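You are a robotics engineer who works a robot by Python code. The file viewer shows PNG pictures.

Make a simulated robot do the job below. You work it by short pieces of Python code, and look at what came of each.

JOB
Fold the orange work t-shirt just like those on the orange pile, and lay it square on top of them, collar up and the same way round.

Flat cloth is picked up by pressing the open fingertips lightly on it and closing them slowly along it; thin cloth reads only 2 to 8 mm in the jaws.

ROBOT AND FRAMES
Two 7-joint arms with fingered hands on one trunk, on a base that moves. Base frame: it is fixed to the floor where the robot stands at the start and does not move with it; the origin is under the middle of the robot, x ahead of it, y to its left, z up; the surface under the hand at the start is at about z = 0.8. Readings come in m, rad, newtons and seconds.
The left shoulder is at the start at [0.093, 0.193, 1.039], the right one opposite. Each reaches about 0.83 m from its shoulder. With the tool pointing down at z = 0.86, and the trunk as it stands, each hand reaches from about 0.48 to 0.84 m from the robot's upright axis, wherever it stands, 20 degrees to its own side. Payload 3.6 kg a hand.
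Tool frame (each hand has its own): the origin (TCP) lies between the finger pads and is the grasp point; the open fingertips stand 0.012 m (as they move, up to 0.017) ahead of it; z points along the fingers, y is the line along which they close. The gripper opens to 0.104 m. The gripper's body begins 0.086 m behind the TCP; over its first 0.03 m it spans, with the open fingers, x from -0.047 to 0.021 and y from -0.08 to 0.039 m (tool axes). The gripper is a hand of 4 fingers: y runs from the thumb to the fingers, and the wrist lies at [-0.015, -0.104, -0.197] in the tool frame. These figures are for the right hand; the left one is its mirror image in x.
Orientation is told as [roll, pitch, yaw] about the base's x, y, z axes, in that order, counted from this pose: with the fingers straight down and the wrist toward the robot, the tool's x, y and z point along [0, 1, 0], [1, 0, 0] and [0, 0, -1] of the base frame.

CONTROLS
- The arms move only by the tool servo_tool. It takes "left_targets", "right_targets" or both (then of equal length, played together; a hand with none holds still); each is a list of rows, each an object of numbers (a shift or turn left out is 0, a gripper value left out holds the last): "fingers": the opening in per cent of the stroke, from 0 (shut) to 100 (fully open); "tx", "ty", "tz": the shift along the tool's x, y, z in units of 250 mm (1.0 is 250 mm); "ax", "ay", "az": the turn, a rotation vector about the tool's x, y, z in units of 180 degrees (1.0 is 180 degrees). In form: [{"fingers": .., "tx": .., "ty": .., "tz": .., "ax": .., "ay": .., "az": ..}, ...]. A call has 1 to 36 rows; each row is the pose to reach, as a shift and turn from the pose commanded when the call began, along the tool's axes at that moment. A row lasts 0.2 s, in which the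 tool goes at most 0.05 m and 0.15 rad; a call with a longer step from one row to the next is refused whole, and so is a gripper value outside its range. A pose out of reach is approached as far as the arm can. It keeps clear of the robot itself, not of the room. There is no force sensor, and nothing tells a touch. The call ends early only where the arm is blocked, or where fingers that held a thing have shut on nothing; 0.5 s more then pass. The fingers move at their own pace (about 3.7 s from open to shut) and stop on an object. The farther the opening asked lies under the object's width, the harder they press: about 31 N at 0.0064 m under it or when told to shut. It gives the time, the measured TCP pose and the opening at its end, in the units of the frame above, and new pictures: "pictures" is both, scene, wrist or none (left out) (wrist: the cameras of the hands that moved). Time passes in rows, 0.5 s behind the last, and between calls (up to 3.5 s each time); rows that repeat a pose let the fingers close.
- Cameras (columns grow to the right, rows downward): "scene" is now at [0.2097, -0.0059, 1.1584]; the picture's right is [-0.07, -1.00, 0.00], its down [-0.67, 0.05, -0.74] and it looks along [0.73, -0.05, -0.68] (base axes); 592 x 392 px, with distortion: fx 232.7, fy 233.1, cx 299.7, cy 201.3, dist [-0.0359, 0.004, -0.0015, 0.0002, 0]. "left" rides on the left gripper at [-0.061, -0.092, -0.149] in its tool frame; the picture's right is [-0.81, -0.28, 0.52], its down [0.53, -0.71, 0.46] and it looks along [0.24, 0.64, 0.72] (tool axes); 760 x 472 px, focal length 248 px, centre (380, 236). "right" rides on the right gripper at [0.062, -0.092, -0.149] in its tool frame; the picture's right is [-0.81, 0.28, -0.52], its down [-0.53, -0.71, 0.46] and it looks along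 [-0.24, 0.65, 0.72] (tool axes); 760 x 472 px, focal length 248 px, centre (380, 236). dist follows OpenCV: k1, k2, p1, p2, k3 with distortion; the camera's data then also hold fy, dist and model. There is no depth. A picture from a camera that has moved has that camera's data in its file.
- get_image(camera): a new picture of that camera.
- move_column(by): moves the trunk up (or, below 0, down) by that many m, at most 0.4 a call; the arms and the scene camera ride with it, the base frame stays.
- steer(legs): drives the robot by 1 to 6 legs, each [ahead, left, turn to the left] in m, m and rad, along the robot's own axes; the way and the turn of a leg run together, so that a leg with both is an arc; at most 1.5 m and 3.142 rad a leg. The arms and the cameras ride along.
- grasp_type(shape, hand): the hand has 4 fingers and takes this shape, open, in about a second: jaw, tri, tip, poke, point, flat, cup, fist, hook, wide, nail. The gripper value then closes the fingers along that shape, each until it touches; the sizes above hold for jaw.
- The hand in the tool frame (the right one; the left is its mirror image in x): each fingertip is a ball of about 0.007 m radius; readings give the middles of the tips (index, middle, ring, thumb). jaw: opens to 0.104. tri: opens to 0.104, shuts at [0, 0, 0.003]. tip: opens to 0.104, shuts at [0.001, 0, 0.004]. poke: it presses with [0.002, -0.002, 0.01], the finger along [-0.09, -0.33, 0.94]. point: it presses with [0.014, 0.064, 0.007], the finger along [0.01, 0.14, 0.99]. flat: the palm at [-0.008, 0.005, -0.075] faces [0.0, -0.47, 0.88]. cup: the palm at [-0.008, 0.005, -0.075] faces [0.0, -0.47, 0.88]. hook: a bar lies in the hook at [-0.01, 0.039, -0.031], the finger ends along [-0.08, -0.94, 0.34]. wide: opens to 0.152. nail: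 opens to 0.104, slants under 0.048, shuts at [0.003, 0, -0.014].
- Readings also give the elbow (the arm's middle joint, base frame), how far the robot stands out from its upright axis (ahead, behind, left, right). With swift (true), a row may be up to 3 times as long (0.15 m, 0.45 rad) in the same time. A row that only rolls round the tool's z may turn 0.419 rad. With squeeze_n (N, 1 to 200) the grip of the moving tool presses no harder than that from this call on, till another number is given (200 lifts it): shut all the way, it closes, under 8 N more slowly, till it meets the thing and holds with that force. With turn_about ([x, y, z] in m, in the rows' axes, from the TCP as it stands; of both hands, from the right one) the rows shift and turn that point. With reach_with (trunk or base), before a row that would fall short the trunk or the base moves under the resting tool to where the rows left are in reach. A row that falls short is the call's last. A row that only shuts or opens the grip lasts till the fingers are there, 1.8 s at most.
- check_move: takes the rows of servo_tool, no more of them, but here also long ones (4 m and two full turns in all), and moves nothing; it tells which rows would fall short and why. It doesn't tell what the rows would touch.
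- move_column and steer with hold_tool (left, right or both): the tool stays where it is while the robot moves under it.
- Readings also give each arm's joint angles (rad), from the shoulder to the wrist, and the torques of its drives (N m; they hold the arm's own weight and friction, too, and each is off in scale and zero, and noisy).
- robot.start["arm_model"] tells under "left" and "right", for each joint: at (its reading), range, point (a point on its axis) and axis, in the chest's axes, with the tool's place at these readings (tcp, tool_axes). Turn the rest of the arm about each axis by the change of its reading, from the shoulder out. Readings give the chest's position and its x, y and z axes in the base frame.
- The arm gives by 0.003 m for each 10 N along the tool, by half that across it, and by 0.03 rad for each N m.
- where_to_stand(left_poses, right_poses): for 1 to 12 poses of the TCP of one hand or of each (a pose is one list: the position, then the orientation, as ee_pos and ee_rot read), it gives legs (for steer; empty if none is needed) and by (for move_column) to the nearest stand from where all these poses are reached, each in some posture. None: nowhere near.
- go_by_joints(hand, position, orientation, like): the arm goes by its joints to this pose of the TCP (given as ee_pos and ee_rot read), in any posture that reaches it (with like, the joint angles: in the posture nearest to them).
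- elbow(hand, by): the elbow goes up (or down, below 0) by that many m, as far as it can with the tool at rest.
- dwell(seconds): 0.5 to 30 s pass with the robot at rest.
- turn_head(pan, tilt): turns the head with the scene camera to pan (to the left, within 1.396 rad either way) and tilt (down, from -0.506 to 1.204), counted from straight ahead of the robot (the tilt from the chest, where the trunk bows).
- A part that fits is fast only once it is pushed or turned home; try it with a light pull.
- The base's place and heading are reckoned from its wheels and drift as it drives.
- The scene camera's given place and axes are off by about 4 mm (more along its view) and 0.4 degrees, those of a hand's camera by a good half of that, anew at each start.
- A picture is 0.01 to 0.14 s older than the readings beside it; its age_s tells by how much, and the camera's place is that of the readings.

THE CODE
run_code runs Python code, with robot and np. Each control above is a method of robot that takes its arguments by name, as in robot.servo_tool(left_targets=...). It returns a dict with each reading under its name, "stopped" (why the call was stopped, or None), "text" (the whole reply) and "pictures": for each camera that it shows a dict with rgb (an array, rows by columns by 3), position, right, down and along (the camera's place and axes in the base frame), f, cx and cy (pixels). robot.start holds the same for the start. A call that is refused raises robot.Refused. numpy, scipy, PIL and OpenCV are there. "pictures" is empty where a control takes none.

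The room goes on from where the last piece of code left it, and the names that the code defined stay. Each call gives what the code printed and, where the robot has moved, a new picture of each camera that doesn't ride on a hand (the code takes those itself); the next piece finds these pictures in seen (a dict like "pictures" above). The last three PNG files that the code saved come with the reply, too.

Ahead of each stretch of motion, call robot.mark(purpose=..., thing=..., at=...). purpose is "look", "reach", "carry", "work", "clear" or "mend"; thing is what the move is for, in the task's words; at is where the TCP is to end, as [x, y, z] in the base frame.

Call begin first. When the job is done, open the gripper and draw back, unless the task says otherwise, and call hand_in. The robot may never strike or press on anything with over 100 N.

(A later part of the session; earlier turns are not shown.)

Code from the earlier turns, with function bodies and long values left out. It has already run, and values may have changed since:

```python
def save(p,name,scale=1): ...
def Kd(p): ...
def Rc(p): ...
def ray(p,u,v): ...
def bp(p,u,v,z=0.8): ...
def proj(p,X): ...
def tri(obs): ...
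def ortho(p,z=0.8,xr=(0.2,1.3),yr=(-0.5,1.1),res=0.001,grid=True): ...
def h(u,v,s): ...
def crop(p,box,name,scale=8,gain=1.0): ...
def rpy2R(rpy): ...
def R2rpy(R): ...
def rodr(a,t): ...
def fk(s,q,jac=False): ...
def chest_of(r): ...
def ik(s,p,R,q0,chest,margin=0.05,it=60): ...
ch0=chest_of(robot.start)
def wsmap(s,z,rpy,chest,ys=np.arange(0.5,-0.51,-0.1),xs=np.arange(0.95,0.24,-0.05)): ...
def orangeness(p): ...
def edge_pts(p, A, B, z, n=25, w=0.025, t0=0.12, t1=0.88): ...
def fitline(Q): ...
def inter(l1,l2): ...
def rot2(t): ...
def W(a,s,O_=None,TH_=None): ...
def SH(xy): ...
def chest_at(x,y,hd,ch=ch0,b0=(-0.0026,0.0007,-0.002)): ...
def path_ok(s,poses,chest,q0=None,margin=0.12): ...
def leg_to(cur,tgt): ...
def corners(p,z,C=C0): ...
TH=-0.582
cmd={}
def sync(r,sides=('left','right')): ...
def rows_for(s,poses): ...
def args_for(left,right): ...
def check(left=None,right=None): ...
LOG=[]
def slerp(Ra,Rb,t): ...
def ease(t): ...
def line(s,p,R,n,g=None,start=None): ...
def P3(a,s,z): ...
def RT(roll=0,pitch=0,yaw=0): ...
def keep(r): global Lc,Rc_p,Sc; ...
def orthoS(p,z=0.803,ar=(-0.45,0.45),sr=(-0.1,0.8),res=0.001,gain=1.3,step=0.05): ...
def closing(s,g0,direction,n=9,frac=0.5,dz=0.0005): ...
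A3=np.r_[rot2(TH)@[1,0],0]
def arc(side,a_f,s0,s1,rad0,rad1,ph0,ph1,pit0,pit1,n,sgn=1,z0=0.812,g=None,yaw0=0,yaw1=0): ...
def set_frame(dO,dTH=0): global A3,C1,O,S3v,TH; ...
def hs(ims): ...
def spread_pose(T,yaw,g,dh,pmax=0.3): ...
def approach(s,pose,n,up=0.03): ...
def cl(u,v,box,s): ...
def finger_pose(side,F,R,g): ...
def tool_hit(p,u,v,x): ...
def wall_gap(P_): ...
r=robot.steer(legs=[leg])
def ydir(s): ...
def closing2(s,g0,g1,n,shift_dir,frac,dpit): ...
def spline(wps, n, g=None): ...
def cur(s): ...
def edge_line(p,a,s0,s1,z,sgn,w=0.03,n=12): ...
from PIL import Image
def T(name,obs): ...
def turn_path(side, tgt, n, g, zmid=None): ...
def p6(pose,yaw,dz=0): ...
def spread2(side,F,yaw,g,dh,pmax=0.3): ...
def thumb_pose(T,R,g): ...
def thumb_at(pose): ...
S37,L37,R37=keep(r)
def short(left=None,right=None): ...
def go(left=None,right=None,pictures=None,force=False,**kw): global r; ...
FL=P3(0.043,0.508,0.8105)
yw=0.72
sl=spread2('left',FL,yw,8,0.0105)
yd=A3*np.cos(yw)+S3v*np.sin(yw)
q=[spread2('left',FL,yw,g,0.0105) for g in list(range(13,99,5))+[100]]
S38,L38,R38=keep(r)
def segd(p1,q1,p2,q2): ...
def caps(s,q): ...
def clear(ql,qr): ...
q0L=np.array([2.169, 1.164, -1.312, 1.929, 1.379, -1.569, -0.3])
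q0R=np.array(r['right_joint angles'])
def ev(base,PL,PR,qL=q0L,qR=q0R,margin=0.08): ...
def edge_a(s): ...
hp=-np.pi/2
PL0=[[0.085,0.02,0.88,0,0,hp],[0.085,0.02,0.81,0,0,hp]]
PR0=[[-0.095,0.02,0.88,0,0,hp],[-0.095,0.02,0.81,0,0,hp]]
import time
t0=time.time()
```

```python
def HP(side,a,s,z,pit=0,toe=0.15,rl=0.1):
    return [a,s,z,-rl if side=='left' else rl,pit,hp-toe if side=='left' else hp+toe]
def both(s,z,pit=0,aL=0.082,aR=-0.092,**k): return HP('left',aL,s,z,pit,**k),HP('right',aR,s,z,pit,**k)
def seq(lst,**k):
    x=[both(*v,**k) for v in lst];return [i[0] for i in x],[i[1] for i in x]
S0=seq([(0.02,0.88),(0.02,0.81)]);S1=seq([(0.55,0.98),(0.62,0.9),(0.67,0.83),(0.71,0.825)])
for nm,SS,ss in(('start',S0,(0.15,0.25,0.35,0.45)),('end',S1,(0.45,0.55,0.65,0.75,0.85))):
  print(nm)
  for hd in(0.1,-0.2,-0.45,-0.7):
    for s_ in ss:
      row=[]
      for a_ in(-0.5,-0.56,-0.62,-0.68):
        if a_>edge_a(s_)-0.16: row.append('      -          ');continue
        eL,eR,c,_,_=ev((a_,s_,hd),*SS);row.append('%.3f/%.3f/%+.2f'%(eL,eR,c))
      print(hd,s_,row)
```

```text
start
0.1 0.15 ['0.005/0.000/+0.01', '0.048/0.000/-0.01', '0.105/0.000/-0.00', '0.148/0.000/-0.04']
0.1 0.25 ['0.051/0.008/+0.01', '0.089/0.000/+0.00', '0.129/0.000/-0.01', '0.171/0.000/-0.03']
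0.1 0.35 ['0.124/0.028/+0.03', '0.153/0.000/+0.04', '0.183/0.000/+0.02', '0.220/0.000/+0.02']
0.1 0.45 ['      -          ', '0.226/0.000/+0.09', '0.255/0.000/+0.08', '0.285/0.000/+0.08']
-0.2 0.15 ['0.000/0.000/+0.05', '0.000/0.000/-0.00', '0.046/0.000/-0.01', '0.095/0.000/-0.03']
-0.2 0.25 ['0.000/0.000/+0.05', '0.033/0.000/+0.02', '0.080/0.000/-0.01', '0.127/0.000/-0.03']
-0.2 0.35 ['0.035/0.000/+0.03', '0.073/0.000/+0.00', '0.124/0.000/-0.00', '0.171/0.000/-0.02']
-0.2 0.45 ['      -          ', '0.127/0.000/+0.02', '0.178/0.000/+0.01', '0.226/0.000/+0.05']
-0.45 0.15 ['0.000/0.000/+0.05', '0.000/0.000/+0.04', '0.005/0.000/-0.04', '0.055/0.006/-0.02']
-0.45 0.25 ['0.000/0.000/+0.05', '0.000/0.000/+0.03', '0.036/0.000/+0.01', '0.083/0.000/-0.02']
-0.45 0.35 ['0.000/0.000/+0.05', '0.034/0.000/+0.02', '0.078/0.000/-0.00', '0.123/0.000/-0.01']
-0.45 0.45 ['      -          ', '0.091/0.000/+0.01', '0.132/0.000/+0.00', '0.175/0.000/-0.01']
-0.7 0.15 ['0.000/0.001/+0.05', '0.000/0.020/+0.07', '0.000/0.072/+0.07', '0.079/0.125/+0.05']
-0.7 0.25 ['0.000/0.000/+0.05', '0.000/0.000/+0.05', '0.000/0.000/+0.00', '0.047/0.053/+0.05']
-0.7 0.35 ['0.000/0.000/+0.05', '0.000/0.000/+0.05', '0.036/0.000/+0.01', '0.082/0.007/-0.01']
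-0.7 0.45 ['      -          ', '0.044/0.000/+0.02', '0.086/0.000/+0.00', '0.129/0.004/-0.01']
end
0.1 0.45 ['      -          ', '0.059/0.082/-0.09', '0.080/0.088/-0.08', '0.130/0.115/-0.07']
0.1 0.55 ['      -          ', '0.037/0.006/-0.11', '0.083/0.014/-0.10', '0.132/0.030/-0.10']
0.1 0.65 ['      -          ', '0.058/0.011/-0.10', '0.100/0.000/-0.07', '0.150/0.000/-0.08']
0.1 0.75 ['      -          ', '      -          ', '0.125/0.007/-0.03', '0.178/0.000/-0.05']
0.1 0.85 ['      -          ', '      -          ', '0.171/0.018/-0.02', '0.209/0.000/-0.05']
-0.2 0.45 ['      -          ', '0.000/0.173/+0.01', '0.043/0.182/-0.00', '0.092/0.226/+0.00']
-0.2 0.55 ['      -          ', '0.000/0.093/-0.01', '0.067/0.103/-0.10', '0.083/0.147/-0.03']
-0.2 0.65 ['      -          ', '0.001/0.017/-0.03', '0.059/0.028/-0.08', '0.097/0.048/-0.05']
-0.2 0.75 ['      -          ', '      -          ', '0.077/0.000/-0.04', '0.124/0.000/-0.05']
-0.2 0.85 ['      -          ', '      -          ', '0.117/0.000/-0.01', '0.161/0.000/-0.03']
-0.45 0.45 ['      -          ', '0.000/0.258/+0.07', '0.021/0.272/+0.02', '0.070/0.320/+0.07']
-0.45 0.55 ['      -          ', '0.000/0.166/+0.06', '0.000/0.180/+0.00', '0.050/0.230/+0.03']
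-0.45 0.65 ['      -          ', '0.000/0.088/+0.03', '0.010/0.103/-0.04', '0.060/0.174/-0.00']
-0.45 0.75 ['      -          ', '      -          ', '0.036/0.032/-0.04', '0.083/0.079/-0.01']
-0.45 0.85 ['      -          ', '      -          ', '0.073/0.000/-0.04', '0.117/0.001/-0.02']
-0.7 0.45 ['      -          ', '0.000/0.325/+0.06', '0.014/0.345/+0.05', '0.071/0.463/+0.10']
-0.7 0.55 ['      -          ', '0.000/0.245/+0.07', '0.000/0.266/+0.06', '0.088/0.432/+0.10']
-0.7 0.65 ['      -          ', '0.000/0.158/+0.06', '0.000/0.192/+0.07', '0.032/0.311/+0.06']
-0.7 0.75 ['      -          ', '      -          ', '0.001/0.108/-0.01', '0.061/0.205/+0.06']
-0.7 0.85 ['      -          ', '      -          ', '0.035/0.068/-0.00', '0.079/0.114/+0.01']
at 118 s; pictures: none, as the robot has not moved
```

```python
for nm,uv in [('sandal1 tl',(446,332)),('sandal1 br',(497,362)),('sandal2',(475,385)),('strip edge',(437,323)),('strip edge2',(462,391))]:
    print(nm,SH(bp(S38,*uv,0.01)).round(3))
print('table corner',SH(bp(R38,472,370,0.8)).round(3),SH(bp(R38,305,138,0.8)).round(3))
def mk(side,near,yaw,s,z,toe=0.0,rl=0.08,pit=0):
    return [-0.092 if near else 0.082,s,z,-rl if side=='left' else rl,pit,yaw+(-toe if side=='left' else toe)]
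def seq2(lst,yL,yR,leftnear=True,**k):
    return [mk('left',leftnear,yL,*v,**k) for v in lst],[mk('right',not leftnear,yR,*v,**k) for v in lst]
st=[(0.02,0.88),(0.02,0.81)];en=[(0.55,0.98),(0.62,0.9),(0.67,0.83),(0.70,0.825)]
seeds={('left',-1):q0L,('left',1):np.array([2.0,1.1,-1.3,2.0,1.1,-1.7,2.2]),('right',-1):q0R,('right',1):np.array([2.0,1.1,-1.3,2.0,-1.1,1.7,-2.9])}
for sg in(-1,):
 for nm,lst,ss in(('start',st,(-0.1,0.0,0.1,0.2)),('end',en,(0.3,0.4,0.5,0.6))):
  print(nm,sg)
  SS=seq2(lst,sg*np.pi/2,sg*np.pi/2)
  for hd in(0.0,0.25,0.5,0.75):
    for s_ in ss:
      row=[]
      for a_ in(-0.45,-0.5,-0.56,-0.62):
        if a_>edge_a(s_)-0.16: row.append('      -          ');continue
        eL,eR,c,_,_=ev((a_,s_,hd),*SS,seeds['left',sg],seeds['right',sg]);row.append('%.3f/%.3f/%+.2f'%(eL,eR,c))
      print(hd,s_,row)
```

```text
sandal1 tl [-0.283 -0.36 ]
sandal1 br [-0.383 -0.553]
sandal2 [-0.467 -0.441]
strip edge [-0.25  -0.327]
strip edge2 [-0.489 -0.385]
table corner [-0.226 -0.162] [ 0.167 -0.081]
start -1
0.0 -0.1 ['0.000/0.027/-0.02', '0.000/0.043/-0.02', '0.000/0.071/-0.03', '0.000/0.102/-0.02']
0.0 0.0 ['0.000/0.000/-0.02', '0.000/0.000/-0.03', '0.000/0.010/-0.05', '0.000/0.063/-0.01']
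0.0 0.1 ['0.000/0.000/-0.02', '0.000/0.000/-0.02', '0.000/0.000/-0.04', '0.000/0.014/-0.09']
0.0 0.2 ['      -          ', '0.000/0.000/-0.03', '0.000/0.000/-0.05', '0.000/0.000/-0.08']
0.25 -0.1 ['0.000/0.000/-0.01', '0.000/0.000/-0.02', '0.000/0.009/-0.05', '0.000/0.054/-0.05']
0.25 0.0 ['0.000/0.000/-0.01', '0.000/0.000/-0.02', '0.000/0.000/-0.03', '0.000/0.004/-0.07']
0.25 0.1 ['0.000/0.000/-0.01', '0.000/0.000/-0.02', '0.000/0.000/-0.03', '0.000/0.000/-0.05']
0.25 0.2 ['      -          ', '0.000/0.000/-0.02', '0.000/0.000/-0.04', '0.019/0.000/-0.03']
0.5 -0.1 ['0.000/0.000/-0.01', '0.000/0.000/-0.01', '0.000/0.000/-0.02', '0.000/0.005/-0.06']
0.5 0.0 ['0.000/0.000/-0.01', '0.000/0.000/-0.01', '0.000/0.000/-0.02', '0.000/0.000/-0.04']
0.5 0.1 ['0.000/0.000/-0.01', '0.000/0.000/-0.01', '0.003/0.000/-0.02', '0.051/0.000/+0.01']
0.5 0.2 ['      -          ', '0.082/0.019/+0.01', '0.109/0.000/+0.03', '0.136/0.000/+0.05']
0.75 -0.1 ['0.000/0.000/-0.01', '0.000/0.000/-0.01', '0.000/0.000/-0.02', '0.039/0.000/+0.02']
0.75 0.0 ['0.000/0.008/-0.01', '0.000/0.000/-0.01', '0.044/0.000/+0.02', '0.088/0.000/+0.06']
0.75 0.1 ['0.058/0.067/+0.00', '0.092/0.054/+0.03', '0.133/0.027/+0.07', '0.173/0.000/+0.09']
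0.75 0.2 ['      -          ', '0.202/0.101/+0.06', '0.224/0.061/+0.08', '0.258/0.016/+0.11']
end -1
0.0 0.3 ['      -          ', '0.000/0.305/+0.02', '0.000/0.309/+0.02', '0.000/0.298/+0.03']
0.0 0.4 ['      -          ', '0.000/0.205/-0.02', '0.000/0.214/-0.03', '0.000/0.231/-0.02']
0.0 0.5 ['      -          ', '      -          ', '0.000/0.130/-0.04', '0.000/0.156/-0.06']
0.0 0.6 ['      -          ', '      -          ', '0.000/0.054/-0.06', '0.000/0.131/-0.07']
0.25 0.3 ['      -          ', '0.000/0.187/-0.01', '0.000/0.198/-0.02', '0.000/0.219/-0.03']
0.25 0.4 ['      -          ', '0.000/0.099/-0.03', '0.000/0.147/-0.04', '0.000/0.192/-0.03']
0.25 0.5 ['      -          ', '      -          ', '0.000/0.055/-0.04', '0.000/0.108/-0.08']
0.25 0.6 ['      -          ', '      -          ', '0.000/0.000/-0.04', '0.000/0.057/-0.07']
0.5 0.3 ['      -          ', '0.000/0.143/-0.03', '0.000/0.161/-0.04', '0.037/0.180/-0.05']
0.5 0.4 ['      -          ', '0.000/0.053/-0.03', '0.000/0.076/-0.04', '0.000/0.114/-0.07']
0.5 0.5 ['      -          ', '      -          ', '0.000/0.008/-0.04', '0.000/0.048/-0.06']
0.5 0.6 ['      -          ', '      -          ', '0.000/0.014/-0.03', '0.030/0.000/-0.05']
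0.75 0.3 ['      -          ', '0.000/0.069/-0.03', '0.035/0.098/-0.06', '0.076/0.134/-0.04']
0.75 0.4 ['      -          ', '0.000/0.022/-0.02', '0.000/0.041/-0.04', '0.043/0.068/-0.06']
0.75 0.5 ['      -          ', '      -          ', '0.020/0.040/-0.02', '0.078/0.004/-0.03']
0.75 0.6 ['      -          ', '      -          ', '0.089/0.083/-0.02', '0.130/0.039/+0.03']
at 118 s; pictures: none, as the robot has not moved
```

```python
qn=np.array([2.169, 1.164, -1.312, 1.929, 1.379, -1.569, 0.859])
for s in('left','right'):
    p,R=fk(s,qn);cp,cR=chest_at(0,0,0);print(s,(cp+cR@p).round(3),np.round(R2rpy(cR@R),2))
sL=np.array([2.0,1.1,-1.3,2.0,1.1,-1.7,2.2]);sR=np.array([2.0,1.1,-1.3,2.0,1.2,-1.6,-0.3])
for nm,lst,ss in(('start',st,(-0.15,-0.08,0.0,0.08)),('end',en,(0.3,0.4,0.5,0.6))):
  print(nm)
  SS=seq2(lst,np.pi/2,np.pi/2,toe=0.15,rl=0.1)
  for hd in(0.1,0.3,0.5,0.75):
    for s_ in ss:
      row=[]
      for a_ in(-0.42,-0.47,-0.52,-0.57):
        if a_>edge_a(s_)-0.155: row.append('      -          ');continue
        eL,eR,c,_,_=ev((a_,s_,hd),*SS,sL,sR);row.append('%.3f/%.3f/%+.2f'%(eL,eR,c))
      print(hd,s_,row)
```

```text
left [0.506 0.283 0.888] [-0.    0.3   0.12]
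right [ 0.506 -0.283  0.888] [ 0.    0.3  -0.12]
start
0.1 -0.15 ['0.070/0.000/+0.03', '0.042/0.000/+0.02', '0.016/0.000/+0.01', '0.000/0.036/+0.01']
0.1 -0.08 ['0.075/0.000/-0.01', '0.047/0.000/+0.01', '0.019/0.000/+0.02', '0.000/0.023/-0.03']
0.1 0.0 ['0.070/0.000/-0.01', '0.041/0.000/+0.02', '0.013/0.000/+0.01', '0.007/0.000/-0.05']
0.1 0.08 ['      -          ', '0.051/0.000/+0.02', '0.027/0.000/+0.00', '0.000/0.000/-0.06']
0.3 -0.15 ['0.047/0.000/+0.01', '0.021/0.000/+0.03', '0.000/0.000/+0.05', '0.000/0.000/-0.00']
0.3 -0.08 ['0.053/0.000/+0.01', '0.025/0.000/+0.03', '0.008/0.000/+0.05', '0.000/0.000/+0.01']
0.3 0.0 ['0.056/0.000/+0.01', '0.034/0.000/+0.04', '0.010/0.000/+0.04', '0.000/0.000/+0.00']
0.3 0.08 ['      -          ', '0.060/0.000/+0.03', '0.043/0.000/+0.05', '0.047/0.000/+0.03']
0.5 -0.15 ['0.026/0.000/+0.03', '0.000/0.000/+0.05', '0.000/0.000/+0.05', '0.000/0.000/+0.04']
0.5 -0.08 ['0.032/0.000/+0.03', '0.010/0.000/+0.05', '0.000/0.000/+0.05', '0.000/0.000/+0.03']
0.5 0.0 ['0.065/0.000/+0.03', '0.034/0.000/+0.04', '0.034/0.000/+0.05', '0.045/0.000/+0.06']
0.5 0.08 ['      -          ', '0.092/0.000/+0.05', '0.095/0.000/+0.06', '0.104/0.000/+0.06']
0.75 -0.15 ['0.000/0.000/+0.05', '0.000/0.000/+0.05', '0.000/0.000/+0.05', '0.013/0.000/+0.06']
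0.75 -0.08 ['0.021/0.000/+0.01', '0.028/0.000/+0.04', '0.041/0.000/+0.07', '0.059/0.000/+0.08']
0.75 0.0 ['0.082/0.000/+0.00', '0.088/0.000/+0.03', '0.099/0.000/+0.05', '0.116/0.000/+0.07']
0.75 0.08 ['      -          ', '0.152/0.000/+0.00', '0.161/0.000/+0.04', '0.185/0.000/+0.06']
end
0.1 0.3 ['      -          ', '      -          ', '0.014/0.114/+0.02', '0.000/0.160/+0.01']
0.1 0.4 ['      -          ', '      -          ', '0.000/0.051/-0.01', '0.000/0.107/+0.00']
0.1 0.5 ['      -          ', '      -          ', '0.011/0.006/+0.01', '0.000/0.072/-0.03']
0.1 0.6 ['      -          ', '      -          ', '      -          ', '0.000/0.019/-0.07']
0.3 0.3 ['      -          ', '      -          ', '0.000/0.084/+0.01', '0.000/0.106/+0.00']
0.3 0.4 ['      -          ', '      -          ', '0.000/0.030/+0.03', '0.000/0.057/-0.03']
0.3 0.5 ['      -          ', '      -          ', '0.000/0.000/+0.04', '0.000/0.009/-0.00']
0.3 0.6 ['      -          ', '      -          ', '      -          ', '0.038/0.000/+0.00']
0.5 0.3 ['      -          ', '      -          ', '0.000/0.039/+0.03', '0.000/0.069/+0.00']
0.5 0.4 ['      -          ', '      -          ', '0.000/0.000/+0.05', '0.000/0.034/+0.01']
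0.5 0.5 ['      -          ', '      -          ', '0.002/0.000/+0.05', '0.020/0.000/+0.03']
0.5 0.6 ['      -          ', '      -          ', '      -          ', '0.093/0.000/+0.04']
0.75 0.3 ['      -          ', '      -          ', '0.000/0.000/+0.05', '0.000/0.083/+0.03']
0.75 0.4 ['      -          ', '      -          ', '0.000/0.000/+0.05', '0.025/0.000/+0.05']
0.75 0.5 ['      -          ', '      -          ', '0.068/0.000/+0.05', '0.087/0.000/+0.05']
0.75 0.6 ['      -          ', '      -          ', '      -          ', '0.165/0.000/+0.08']
at 118 s; pictures: none, as the robot has not moved
```

```python
A=[(0.03,0.88,),(0.03,0.81),(0.05,0.81),(0.12,0.91),(0.21,1.0)]
D=[(0.47,1.0),(0.55,0.93),(0.635,0.835),(0.70,0.83)]
def seq3(lst,pits,toe=0.15,rl=0.1):
    return [mk('left',True,np.pi/2,*v,toe=toe,rl=rl,pit=p) for v,p in zip(lst,pits)],[mk('right',False,np.pi/2,*v,toe=toe,rl=rl,pit=p) for v,p in zip(lst,pits)]
for nm,SS,ss in(('A',seq3(A,[0,0,0,-0.15,-0.3]),(-0.16,-0.12,-0.08,-0.04)),('D',seq3(D,[-0.3,-0.15,0,-0.1]),(0.3,0.34,0.38,0.42))):
  print(nm)
  for hd in(0.42,0.5,0.58):
    for s_ in ss:
      row=[]
      for a_ in(-0.50,-0.52,-0.54,-0.56):
        eL,eR,c,QL,QR=ev((a_,s_,hd),*SS,sL,sR,margin=0.1);row.append('%.3f/%.3f/%+.2f'%(eL,eR,c))
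      print(hd,s_,row)
eL,eR,c,QL,QR=ev((-0.53,-0.1,0.5),*seq3(A,[0,0,0,-0.15,-0.3]),sL,sR,margin=0.1);print(QL.round(2));print(QR.round(2))
eL,eR,c,QL,QR=ev((-0.53,0.38,0.5),*seq3(D,[-0.3,-0.15,0,-0.1]),sL,sR,margin=0.1);print(QL.round(2));print(QR.round(2))
```

```text
A
0.42 -0.16 ['0.009/0.003/+0.05', '0.000/0.017/+0.02', '0.000/0.072/+0.04', '0.000/0.051/+0.02']
0.42 -0.12 ['0.018/0.000/+0.05', '0.008/0.000/+0.05', '0.000/0.012/+0.02', '0.000/0.100/+0.03']
0.42 -0.08 ['0.026/0.000/+0.05', '0.016/0.000/+0.05', '0.006/0.000/+0.04', '0.000/0.010/+0.02']
0.42 -0.04 ['0.032/0.000/+0.04', '0.023/0.000/+0.05', '0.013/0.000/+0.04', '0.003/0.000/+0.03']
0.5 -0.16 ['0.000/0.000/+0.05', '0.000/0.003/+0.04', '0.000/0.017/+0.02', '0.000/0.068/+0.04']
0.5 -0.12 ['0.004/0.000/+0.05', '0.000/0.000/+0.05', '0.000/0.000/+0.04', '0.000/0.013/+0.01']
0.5 -0.08 ['0.014/0.000/+0.05', '0.004/0.000/+0.05', '0.000/0.000/+0.05', '0.000/0.000/+0.03']
0.5 -0.04 ['0.022/0.000/+0.05', '0.013/0.000/+0.05', '0.007/0.000/+0.05', '0.011/0.000/+0.04']
0.58 -0.16 ['0.000/0.000/+0.05', '0.000/0.000/+0.05', '0.000/0.004/+0.04', '0.000/0.018/+0.01']
0.58 -0.12 ['0.000/0.000/+0.05', '0.000/0.000/+0.05', '0.000/0.000/+0.05', '0.000/0.001/+0.02']
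0.58 -0.08 ['0.003/0.000/+0.05', '0.000/0.000/+0.05', '0.000/0.000/+0.05', '0.005/0.000/+0.05']
0.58 -0.04 ['0.020/0.000/+0.05', '0.024/0.000/+0.06', '0.028/0.000/+0.06', '0.033/0.000/+0.05']
D
0.42 0.3 ['0.044/0.076/+0.04', '0.036/0.044/+0.02', '0.028/0.059/-0.00', '0.019/0.068/+0.01']
0.42 0.34 ['0.050/0.003/+0.05', '0.043/0.041/+0.04', '0.035/0.031/+0.00', '0.026/0.051/-0.00']
0.42 0.38 ['0.057/0.000/+0.05', '0.050/0.000/+0.05', '0.042/0.010/+0.03', '0.034/0.025/-0.01']
0.42 0.42 ['0.064/0.000/+0.05', '0.059/0.000/+0.05', '0.054/0.000/+0.05', '0.052/0.007/+0.02']
0.5 0.3 ['0.038/0.011/+0.05', '0.030/0.097/+0.04', '0.022/0.046/+0.02', '0.013/0.058/-0.01']
0.5 0.34 ['0.046/0.000/+0.05', '0.039/0.003/+0.04', '0.031/0.038/+0.04', '0.022/0.031/+0.00']
0.5 0.38 ['0.054/0.000/+0.05', '0.048/0.000/+0.05', '0.042/0.000/+0.05', '0.040/0.011/+0.02']
0.5 0.42 ['0.067/0.000/+0.05', '0.064/0.000/+0.05', '0.063/0.000/+0.05', '0.065/0.000/+0.04']
0.58 0.3 ['0.033/0.000/+0.05', '0.025/0.010/+0.05', '0.017/0.097/+0.04', '0.008/0.046/+0.02']
0.58 0.34 ['0.043/0.000/+0.05', '0.035/0.000/+0.05', '0.029/0.003/+0.04', '0.028/0.040/+0.04']
0.58 0.38 ['0.054/0.000/+0.05', '0.051/0.000/+0.05', '0.051/0.000/+0.05', '0.054/0.000/+0.04']
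0.58 0.42 ['0.074/0.000/+0.05', '0.074/0.000/+0.05', '0.077/0.000/+0.05', '0.081/0.000/+0.05']
[[ 2.51 -0.13 -1.72  1.7   1.5  -1.9   2.71]
 [ 2.39 -0.16 -1.84  1.7   1.4  -1.82  2.77]
 [ 2.4  -0.1  -1.85  1.74  1.39 -1.8   2.76]
 [ 2.63  0.04 -1.82  1.82  1.46 -1.91  2.6 ]
 [ 2.85  0.22 -1.89  1.83  1.43 -1.91  2.34]]
[[ 2.    0.76 -1.11  1.3   1.83 -1.41 -0.69]
 [ 1.88  0.77 -1.13  1.3   1.8  -1.3  -0.77]
 [ 1.89  0.71 -1.14  1.25  1.79 -1.29 -0.75]
 [ 2.04  0.56 -1.07  1.11  1.85 -1.33 -0.71]
 [ 2.22  0.27 -1.02  0.7   1.89 -1.35 -0.78]]
[[ 2.87 -0.3  -1.77  1.54  1.67 -1.91  2.56]
 [ 2.78 -0.12 -1.86  1.72  1.64 -1.82  2.62]
 [ 2.62  0.14 -2.03  1.87  1.44 -1.58  2.62]
 [ 2.63  0.23 -2.14  1.9   1.32 -1.57  2.57]]
[[ 2.08  0.92 -0.97  1.3   2.12 -1.45 -0.75]
 [ 2.07  0.71 -1.1   1.22  1.94 -1.36 -0.7 ]
 [ 2.04  0.4  -1.23  0.92  1.79 -1.28 -0.75]
 [ 2.05  0.18 -1.19  0.59  1.83 -1.23 -0.91]]
at 118 s; pictures: none, as the robot has not moved
```

```python
def base_now():
    x,y,hd=r['robot x, y, heading'];return np.array([*SH(np.array([x,y])),hd-TH])
B1=np.array([-0.53,-0.11,0.55]);B2=np.array([-0.515,0.35,0.55])
def carry_over(P6,Bfrom,Bto):
    # the shirt-frame pose that, held while the base goes Bfrom->Bto, arrives at P6
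    d=rot2(Bfrom[2]-Bto[2])@(np.array(P6[:2])-Bto[:2])+Bfrom[:2]
    return [d[0],d[1],P6[2],P6[3],P6[4],P6[5]+Bfrom[2]-Bto[2]]
Bn=base_now();print(Bn)
preL=carry_over(mk('left',True,np.pi/2,0.03,0.885,toe=0.15,rl=0.1),Bn,B1);preR=carry_over(mk('right',False,np.pi/2,0.03,0.885,toe=0.15,rl=0.1),Bn,B1)
print(np.round(preL,3),np.round(preR,3))
ch=chest_at(*Bn)
tg=list(preR);tg[2]=0.93
qT,e=ik('right',tg[:3],rpy2R(tg[3:]),np.array([2.0,0.76,-1.11,1.3,1.83,-1.41,-0.69]),ch,margin=0.1);print(qT.round(2),e)
qa=np.array(r['right_joint angles'])
for t in np.linspace(0,1,11):
    p,R,J,P_=fk('right',qa+(qT-qa)*t,True);print(round(t,1),(ch[0]+ch[1]@p).round(3),'wrist',(ch[0]+ch[1]@P_[5]).round(3),'elbow',(ch[0]+ch[1]@P_[3]).round(3))
print('pillar',SH(bp(R38,*h(497,108,2),0.8)).round(3),SH(bp(S38,*h(1117,138,2.5),0.8)).round(3))
A=[(0.03,0.88,),(0.03,0.81),(0.05,0.81),(0.12,0.90),(0.21,0.98)]
D=[(0.52,0.98),(0.58,0.92),(0.635,0.835),(0.70,0.83)]
print(ev(B1,*seq3(A,[0,0,0,-0.15,-0.3]),sL,sR,margin=0.08)[:3],ev(B2,*seq3(D,[-0.3,-0.15,0,-0.1]),sL,sR,margin=0.08)[:3])
```

```text
[-0.4849  0.2735 -0.117 ]
[-0.054  0.112  0.885 -0.1    0.     0.754] [0.082 0.005 0.885 0.1   0.    1.054]
[ 2.09  0.8  -1.08  1.29  1.86 -1.49 -0.63] 0.00011337660397414623
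0.0 [-0.068 -0.005  0.907] wrist [-0.139  0.068  1.106] elbow [-0.254 -0.195  1.07 ]
0.1 [-0.084  0.093  0.895] wrist [-0.112  0.059  1.115] elbow [-0.248 -0.192  1.066]
0.2 [-0.092  0.187  0.947] wrist [-0.087  0.048  1.122] elbow [-0.243 -0.189  1.063]
0.3 [-0.064  0.243  1.047] wrist [-0.063  0.035  1.129] elbow [-0.237 -0.186  1.059]
0.4 [0.006 0.238 1.154] wrist [-0.041  0.02   1.134] elbow [-0.232 -0.182  1.055]
0.5 [0.102 0.173 1.218] wrist [-0.019  0.003  1.138] elbow [-0.227 -0.179  1.051]
0.6 [0.191 0.078 1.209] wrist [ 0.    -0.016  1.14 ] elbow [-0.223 -0.175  1.046]
0.7 [ 0.239 -0.003  1.134] wrist [ 0.018 -0.036  1.14 ] elbow [-0.218 -0.172  1.042]
0.8 [ 0.23  -0.039  1.031] wrist [ 0.034 -0.058  1.137] elbow [-0.214 -0.168  1.037]
0.9 [ 0.17  -0.027  0.952] wrist [ 0.049 -0.08   1.132] elbow [-0.209 -0.164  1.032]
1.0 [0.082 0.005 0.93 ] wrist [ 0.061 -0.103  1.125] elbow [-0.205 -0.161  1.026]
pillar [ 0.324 -0.055] [ 0.331 -0.055]
(np.float64(0.0001396203229331023), np.float64(0.00016587621505340488), np.float64(0.05284798092594173)) (np.float64(0.005093342627574829), np.float64(0.00017456677312741319), np.float64(0.05285059983559423))
at 118 s; pictures: none, as the robot has not moved
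```

```python
c=cur('left')
robot.mark(purpose='clear',thing='far sleeve of the orange t-shirt',at=P3(0.015,0.44,0.90).tolist())
go(spline([[0,*c],[0.4,c[0]+0.002,c[1],0.855,0,c[4],c[5]],[1,0.015,0.44,0.90,-0.03,0.0,0.72]],5,100))
robot.mark(purpose='reach',thing='hem of the orange t-shirt',at=P3(*tg[:3]).tolist())
try:
    r=robot.go_by_joints(hand='right',position=P3(*tg[:3]).tolist(),orientation=[float(x) for x in R2rpy(RT(*tg[3:]))],like=[float(x) for x in qT])
    print(r['text']);sync(r,('right',))
except robot.Refused as e: print('refused',e)
```

```text
left pos [0.0148 0.4404 0.8999] err [ 0.0001  0.0004 -0.0001] rot [-0.035, -0.002, 0.134] w 0.1017 q [2.396, 0.944, -1.585, 2.271, 1.175, -1.925, 2.061] tq [10.82, -1.49, 6.61, -1.61, -0.63, -0.22, 0.09]
time: 125.3
left_ee_pos: [0.8511, 0.1781, 0.8995]
left_ee_rot: [-0.035, -0.002, 0.133]
left_grip_width: 0.1017
left_shape: jaw
left_fingertips: [[-0.0064, 0.0593, 0.0035], [0.0111, 0.0589, 0.0039], [0.0282, 0.0594, 0.0005], [0.0, -0.0603, 0.0023]]
left_joint angles: [2.389, 0.946, -1.578, 2.271, 1.173, -1.927, 2.058]
left_joint torques: [11.04, -2.25, 6.53, -1.21, -0.53, -0.3, 0.07]
left_elbow: [0.847, 0.456, 1.079]
right_ee_pos: [0.6674, -0.2226, 0.9299]
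right_ee_rot: [0.099, -0.005, 0.473]
right_grip_width: 0.047
right_shape: jaw
right_fingertips: [[0.0056, 0.0298, 0.0038], [-0.0107, 0.0298, 0.0038], [-0.0268, 0.0318, 0.0004], [-0.0003, -0.0307, 0.0026]]
right_joint angles: [2.054, 0.784, -1.019, 1.267, 1.824, -1.524, -0.648]
right_joint torques: [17.68, 2.05, 5.55, 2.18, 0.51, 0.27, 0.06]
right_elbow: [0.341, -0.195, 1.021]
trunk travel left (down, up): [-0.267, 0.269]
robot x, y, heading: [0.342, 0.3146, -0.701]
stands out: [0.66, 0.29, 0.49, 0.47]
chest position: [0.403, 0.2709, 1.0512]
chest axes: [[0.6175, -0.5246, -0.5861], [0.6474, 0.7621, 0.0], [0.4467, -0.3795, 0.8102]]
head pan, tilt: [0.199, 1.08]
at 125 s; pictures: scene
```

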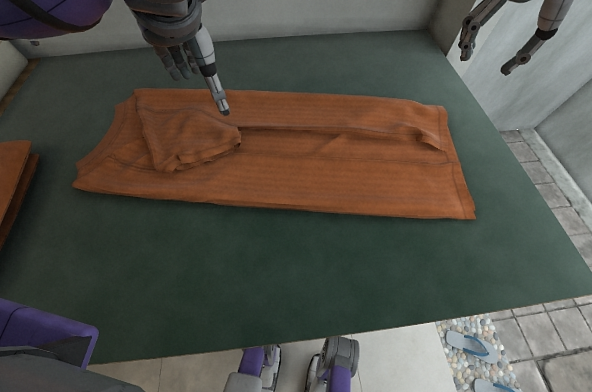

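```python
S39=seen['scene'];save(S39,'a.png',2.5)
Image.fromarray(orthoS(S39,0.808,(-0.2,0.2),(-0.05,0.75),0.0006,1.4)).save('c.png')
c=cur('left')
robot.mark(purpose='reach',thing='hem of the orange t-shirt',at=P3(-0.092,0.03,0.885).tolist())
Lq=spline([[0,*c],[0.5,-0.015,0.28,0.90,-0.07,0,0.72],[1,*preL]],11,38)
Rq=line('right',P3(*preR[:3]),RT(*preR[3:]),11,38)
go(Lq,Rq)
Bn=base_now();lg=leg_to(Bn,B1);print(lg)
# test the arc against the table edge
for t in np.linspace(0,1,6):
    th=lg[2]*t;v=np.array(lg[:2])*t;d=rot2(th/2)@v*np.sinc(th/2/np.pi);p=Bn[:2]+rot2(Bn[2])@d;print(p.round(3),round((edge_a(p[1])-p[0])*0.98,3))
```

```text
left pos [-0.0552  0.1125  0.8844] err [-0.0008  0.0006 -0.0006] rot [-0.103, -0.003, 0.166] w 0.0392 q [2.539, -0.173, -1.731, 1.653, 1.504, -1.862, 2.651] tq [12.72, 2.73, 6.42, -1.83, -0.46, -0.45, 0.17]
right pos [0.0823 0.0046 0.8848] err [-0.0003 -0.0001 -0.0002] rot [0.101, 0.005, 0.468] w 0.0377 q [1.962, 0.803, -1.026, 1.306, 1.796, -1.452, -0.674] tq [16.89, 2.88, 5.77, 2.01, 0.53, 0.33, -0.02]
[-0.12874345070812115, -0.3716748363859094, 0.6669999999999998]
[-0.485  0.273] 0.168
[-0.514  0.201] 0.211
[-0.534  0.124] 0.245
[-0.543  0.046] 0.269
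[-0.542 -0.032] 0.282
[-0.53 -0.11] 0.286
at 128 s; pictures: scene, a.png, c.png
```

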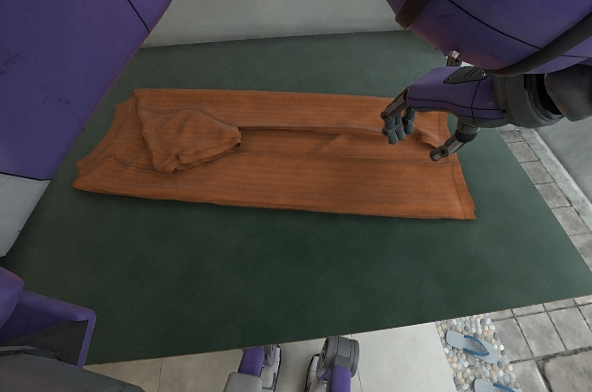

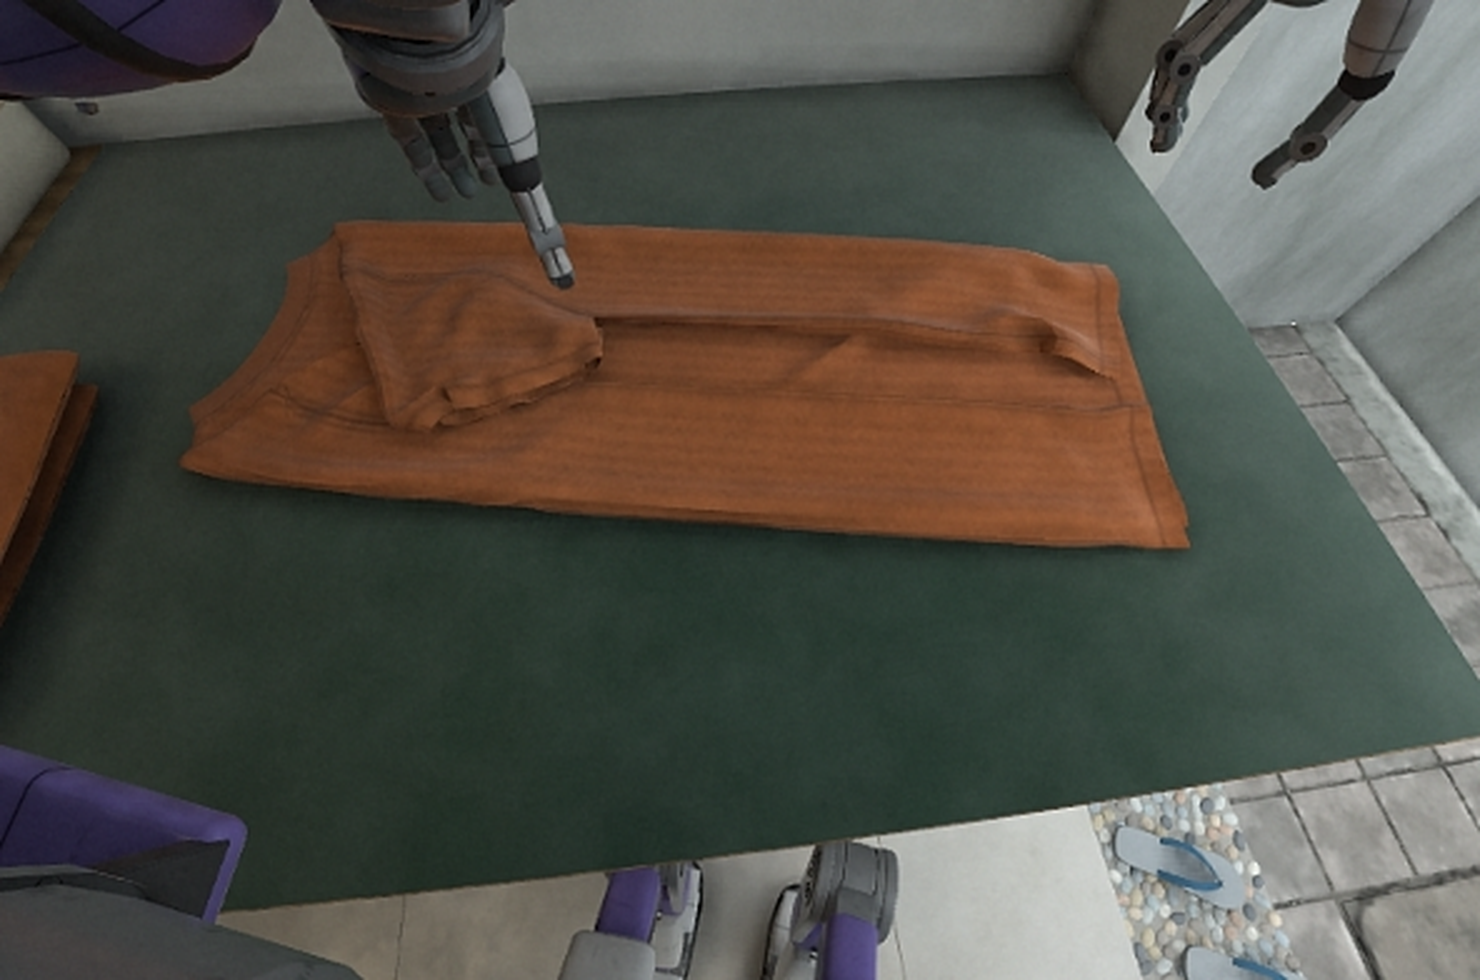

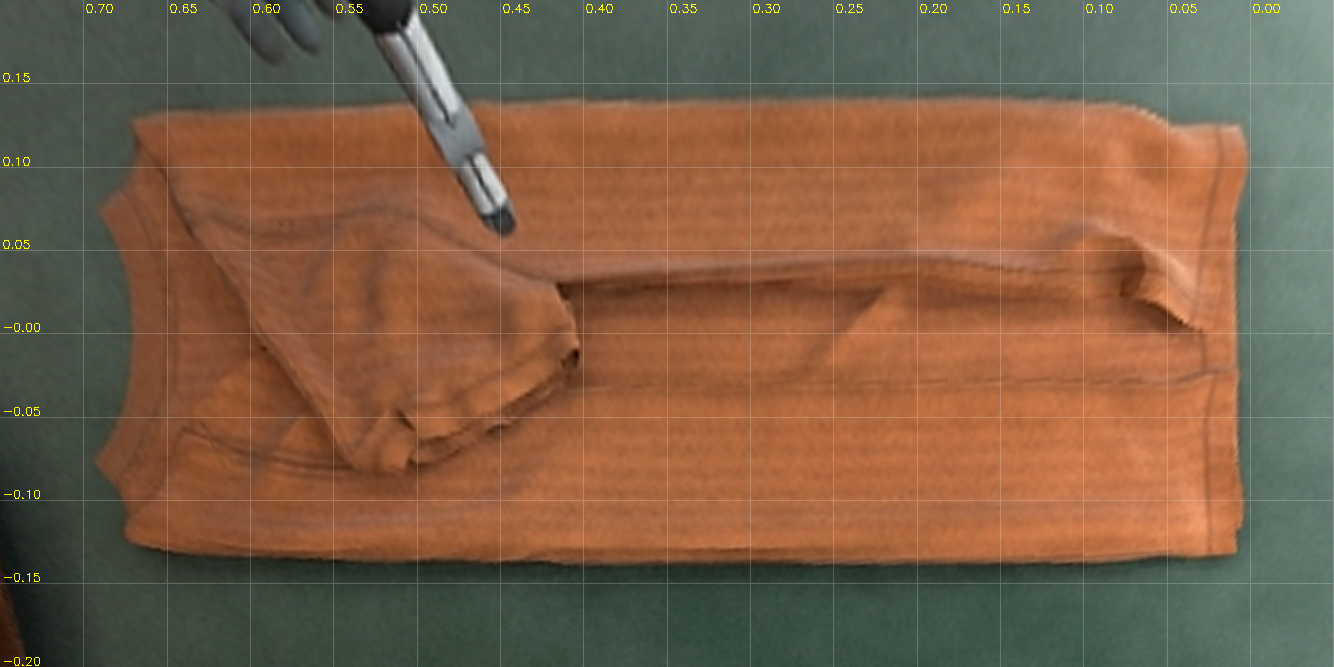

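```python
robot.mark(purpose='reach',thing='hem of the orange t-shirt',at=P3(-0.092,0.03,0.885).tolist())
r=robot.steer(legs=[lg]);sync(r);print(r['stopped'],base_now(),np.round(cur('left'),4),np.round(cur('right'),4))
S40,L40,R40=keep(r)
```

```text
None [-0.5329 -0.1086  0.521 ] [-0.0874  0.0151  0.8847 -0.105  -0.002   1.396 ] [0.0874 0.012  0.8847 0.101  0.005  1.697 ]
at 132 s; pictures: scene, scene.png, left.png, right.png
```

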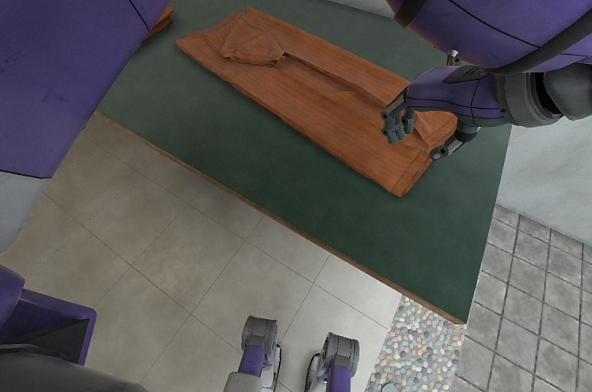

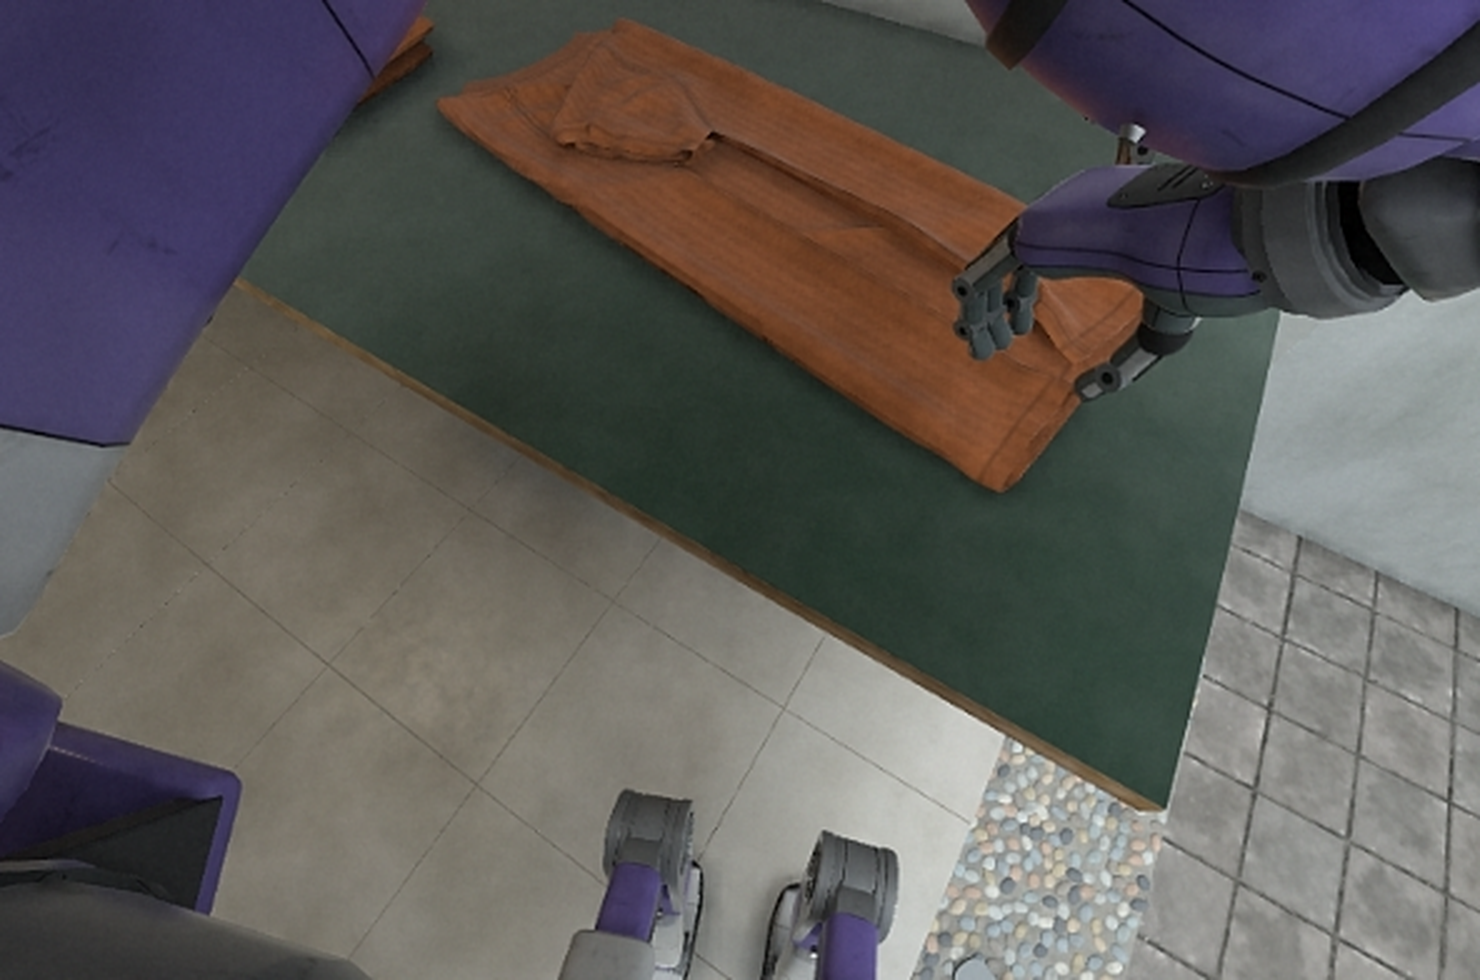

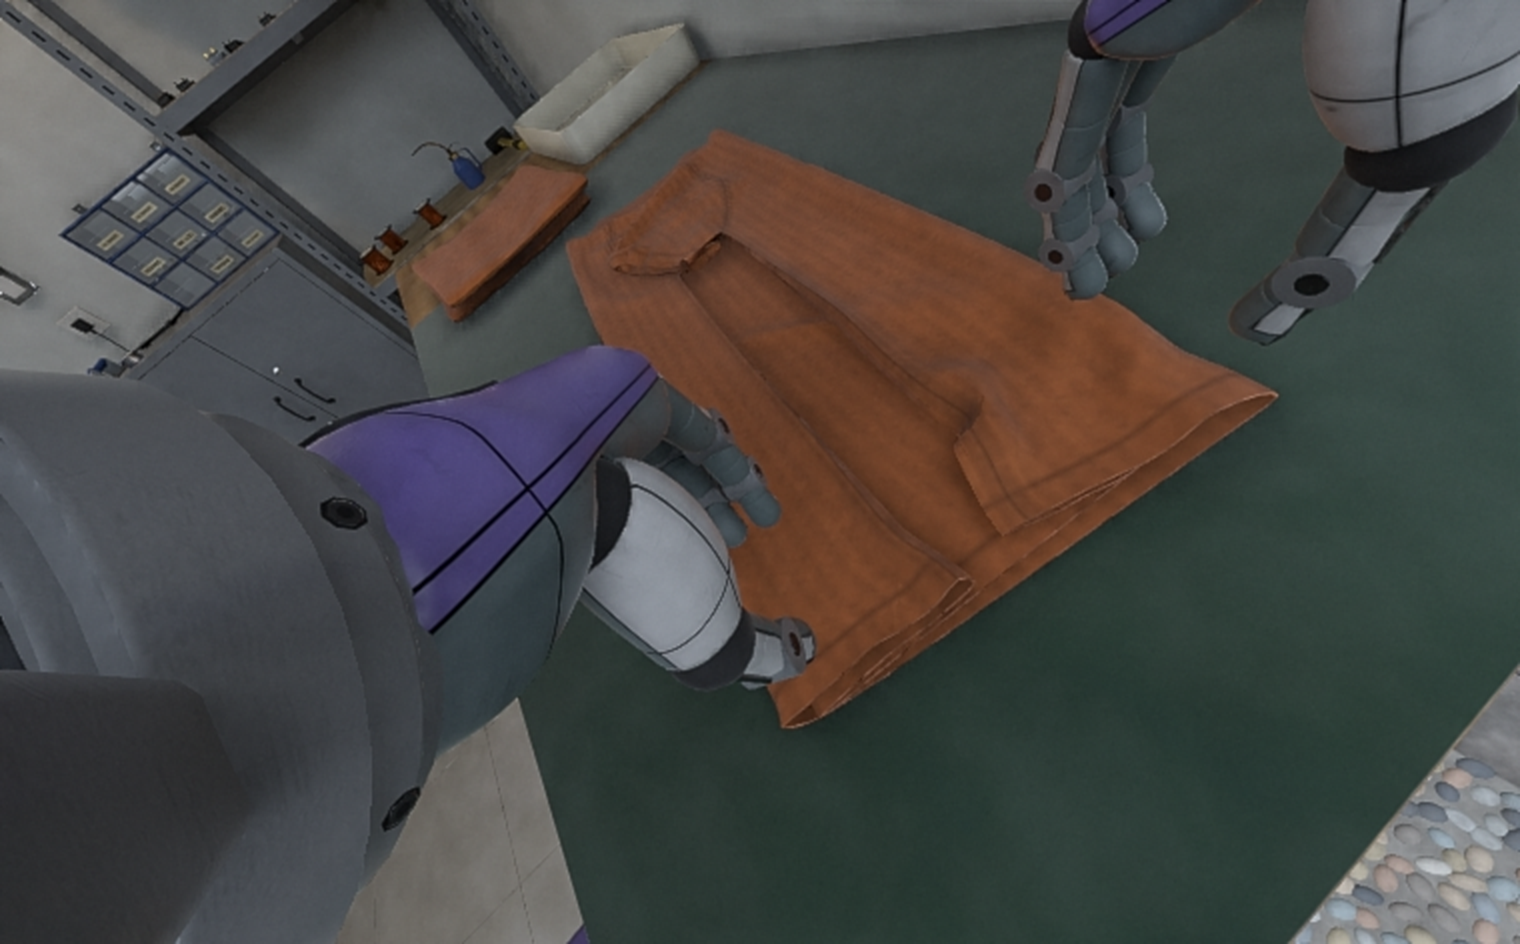

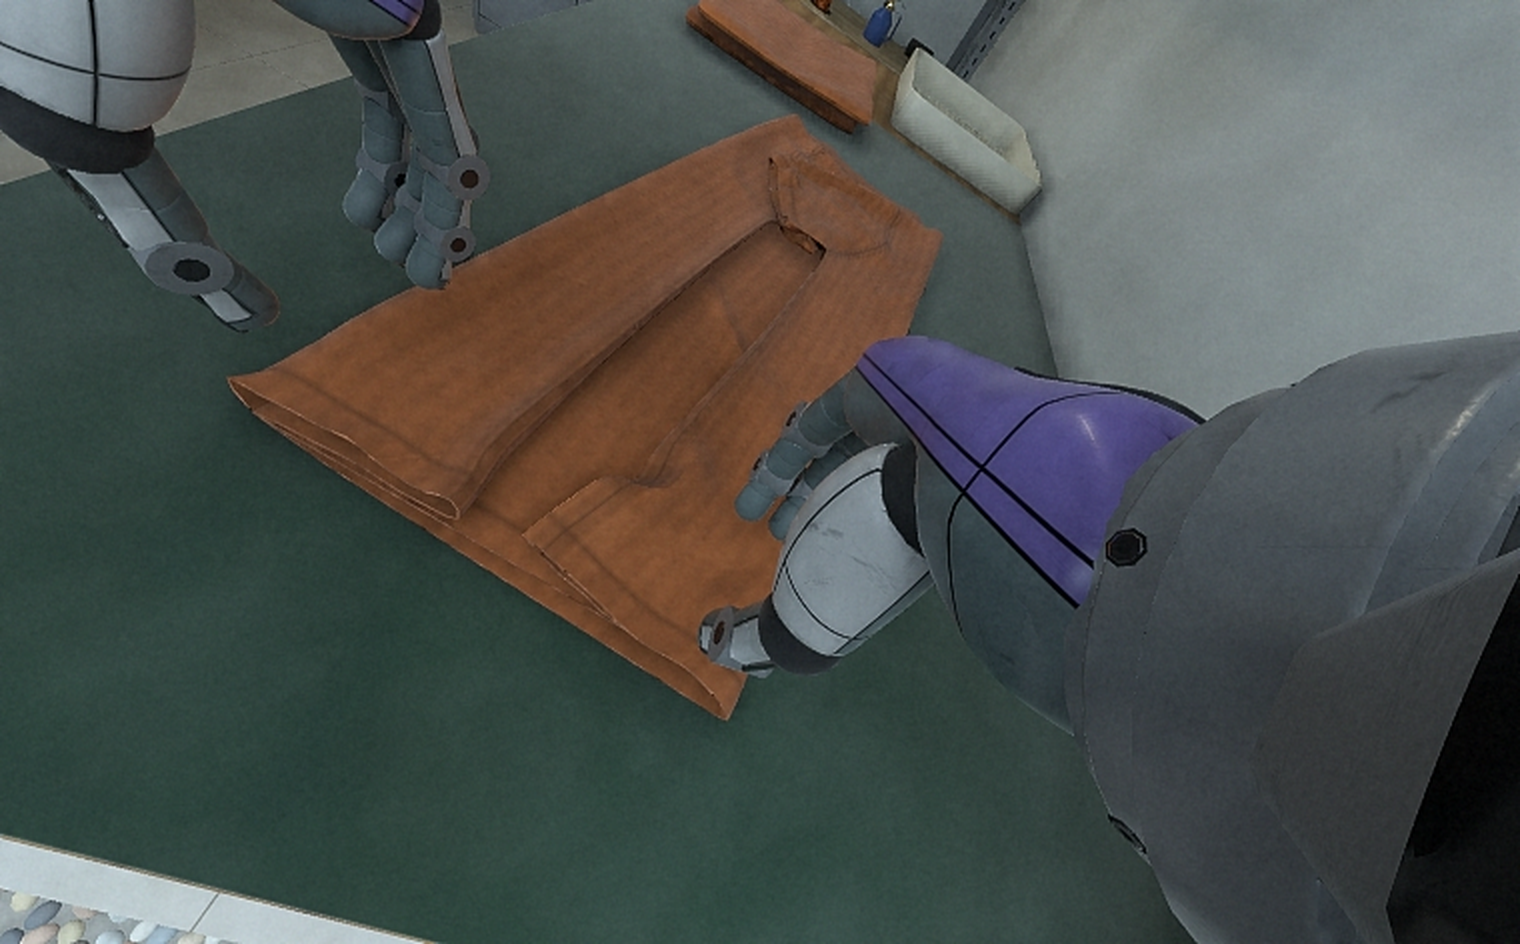

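```python
def T2(name,l,r_,L=None,R=None): return T(name,[(L or L40,*h(*l,2)),(R or R40,*h(*r_,2))])
T2('far hem corner',(1277,396),(726,719));T2('near hem corner top',(783,726),(229,378))
T2('far flap corner',(1003,534),(523,535));T2('near flap corner',(972,584),(459,514))
T2('far shoulder',(716,130),(940,231));T2('near shoulder',(567,243),(795,115))
T2('wrinkle',(955,447),(603,478))
for nm,p in(('L',L40),('R',R40),('S',S40)):
    e=edge_line(p,0.13,0.1,0.62,0.808,1,n=8);print(nm,'far',[(round(x[1],2),round(x[0],3)) for x in e.tolist()])
    e=edge_line(p,-0.135,0.03,0.62,0.806,-1,n=8);print(nm,'near',[(round(x[1],2),round(x[0],3)) for x in e.tolist()])
    uv=edge_pts(p,W(-0.12,0.01),W(0.11,0.01),0.802,n=8,w=0.025,t0=0,t1=1);print(nm,'hem',[SH(bp(p,u,v,0.802)).round(3).tolist() for u,v in uv])
e=edge_line(S39,-0.135,0.03,0.62,0.806,-1,n=8);print('S39 near',[(round(x[1],2),round(x[0],3)) for x in e.tolist()])
crop(L40,(370,160,660,380),'a.png',5,1.7);crop(R40,(100,170,390,380),'b.png',5,1.7)
```

```text
far hem corner [ 0.1267 -0.0133  0.8013] [0.0007 0.0007]
near hem corner top [-0.1301 -0.0089  0.811 ] [0.0006 0.0006]
far flap corner [0.0011 0.0046 0.8078] [0.0006 0.0006]
near flap corner [-0.0249 -0.0051  0.81  ] [0.0016 0.0016]
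far shoulder [0.1186 0.6089 0.8212] [0.0012 0.0012]
near shoulder [-0.115   0.6407  0.8153] [0.0004 0.0004]
wrinkle [0.0129 0.0472 0.82  ] [0.0008 0.0008]
L far [(0.1, 0.13), (0.17, 0.137), (0.25, 0.137), (0.32, 0.137), (0.4, 0.137), (0.47, 0.135), (0.55, 0.133), (0.62, 0.133)]
L near [(0.62, -0.125), (0.54, -0.13), (0.45, -0.131), (0.37, -0.125)]
L hem []
R far [(0.32, 0.11), (0.4, 0.133), (0.47, 0.133), (0.55, 0.131), (0.62, 0.13)]
R near [(0.62, -0.129), (0.54, -0.133), (0.45, -0.135), (0.37, -0.137), (0.28, -0.137), (0.2, -0.136), (0.11, -0.136), (0.03, -0.132)]
R hem [[-0.12, -0.01]]
S far [(0.17, 0.147), (0.25, 0.147), (0.32, 0.147), (0.4, 0.149), (0.47, 0.149), (0.55, 0.148), (0.62, 0.147)]
S near [(0.62, -0.119), (0.54, -0.123), (0.45, -0.126), (0.37, -0.129), (0.28, -0.13), (0.2, -0.132), (0.11, -0.133), (0.03, -0.131)]
S hem [[-0.12, -0.005], [-0.087, -0.008], [-0.054, -0.008], [-0.021, -0.009], [0.011, -0.002], [0.044, -0.007], [0.11, -0.002]]
S39 near [(0.62, -0.132), (0.54, -0.135), (0.45, -0.136), (0.37, -0.137), (0.28, -0.136), (0.2, -0.136), (0.11, -0.136), (0.03, -0.133)]
at 132 s; pictures: a.png, b.png
```

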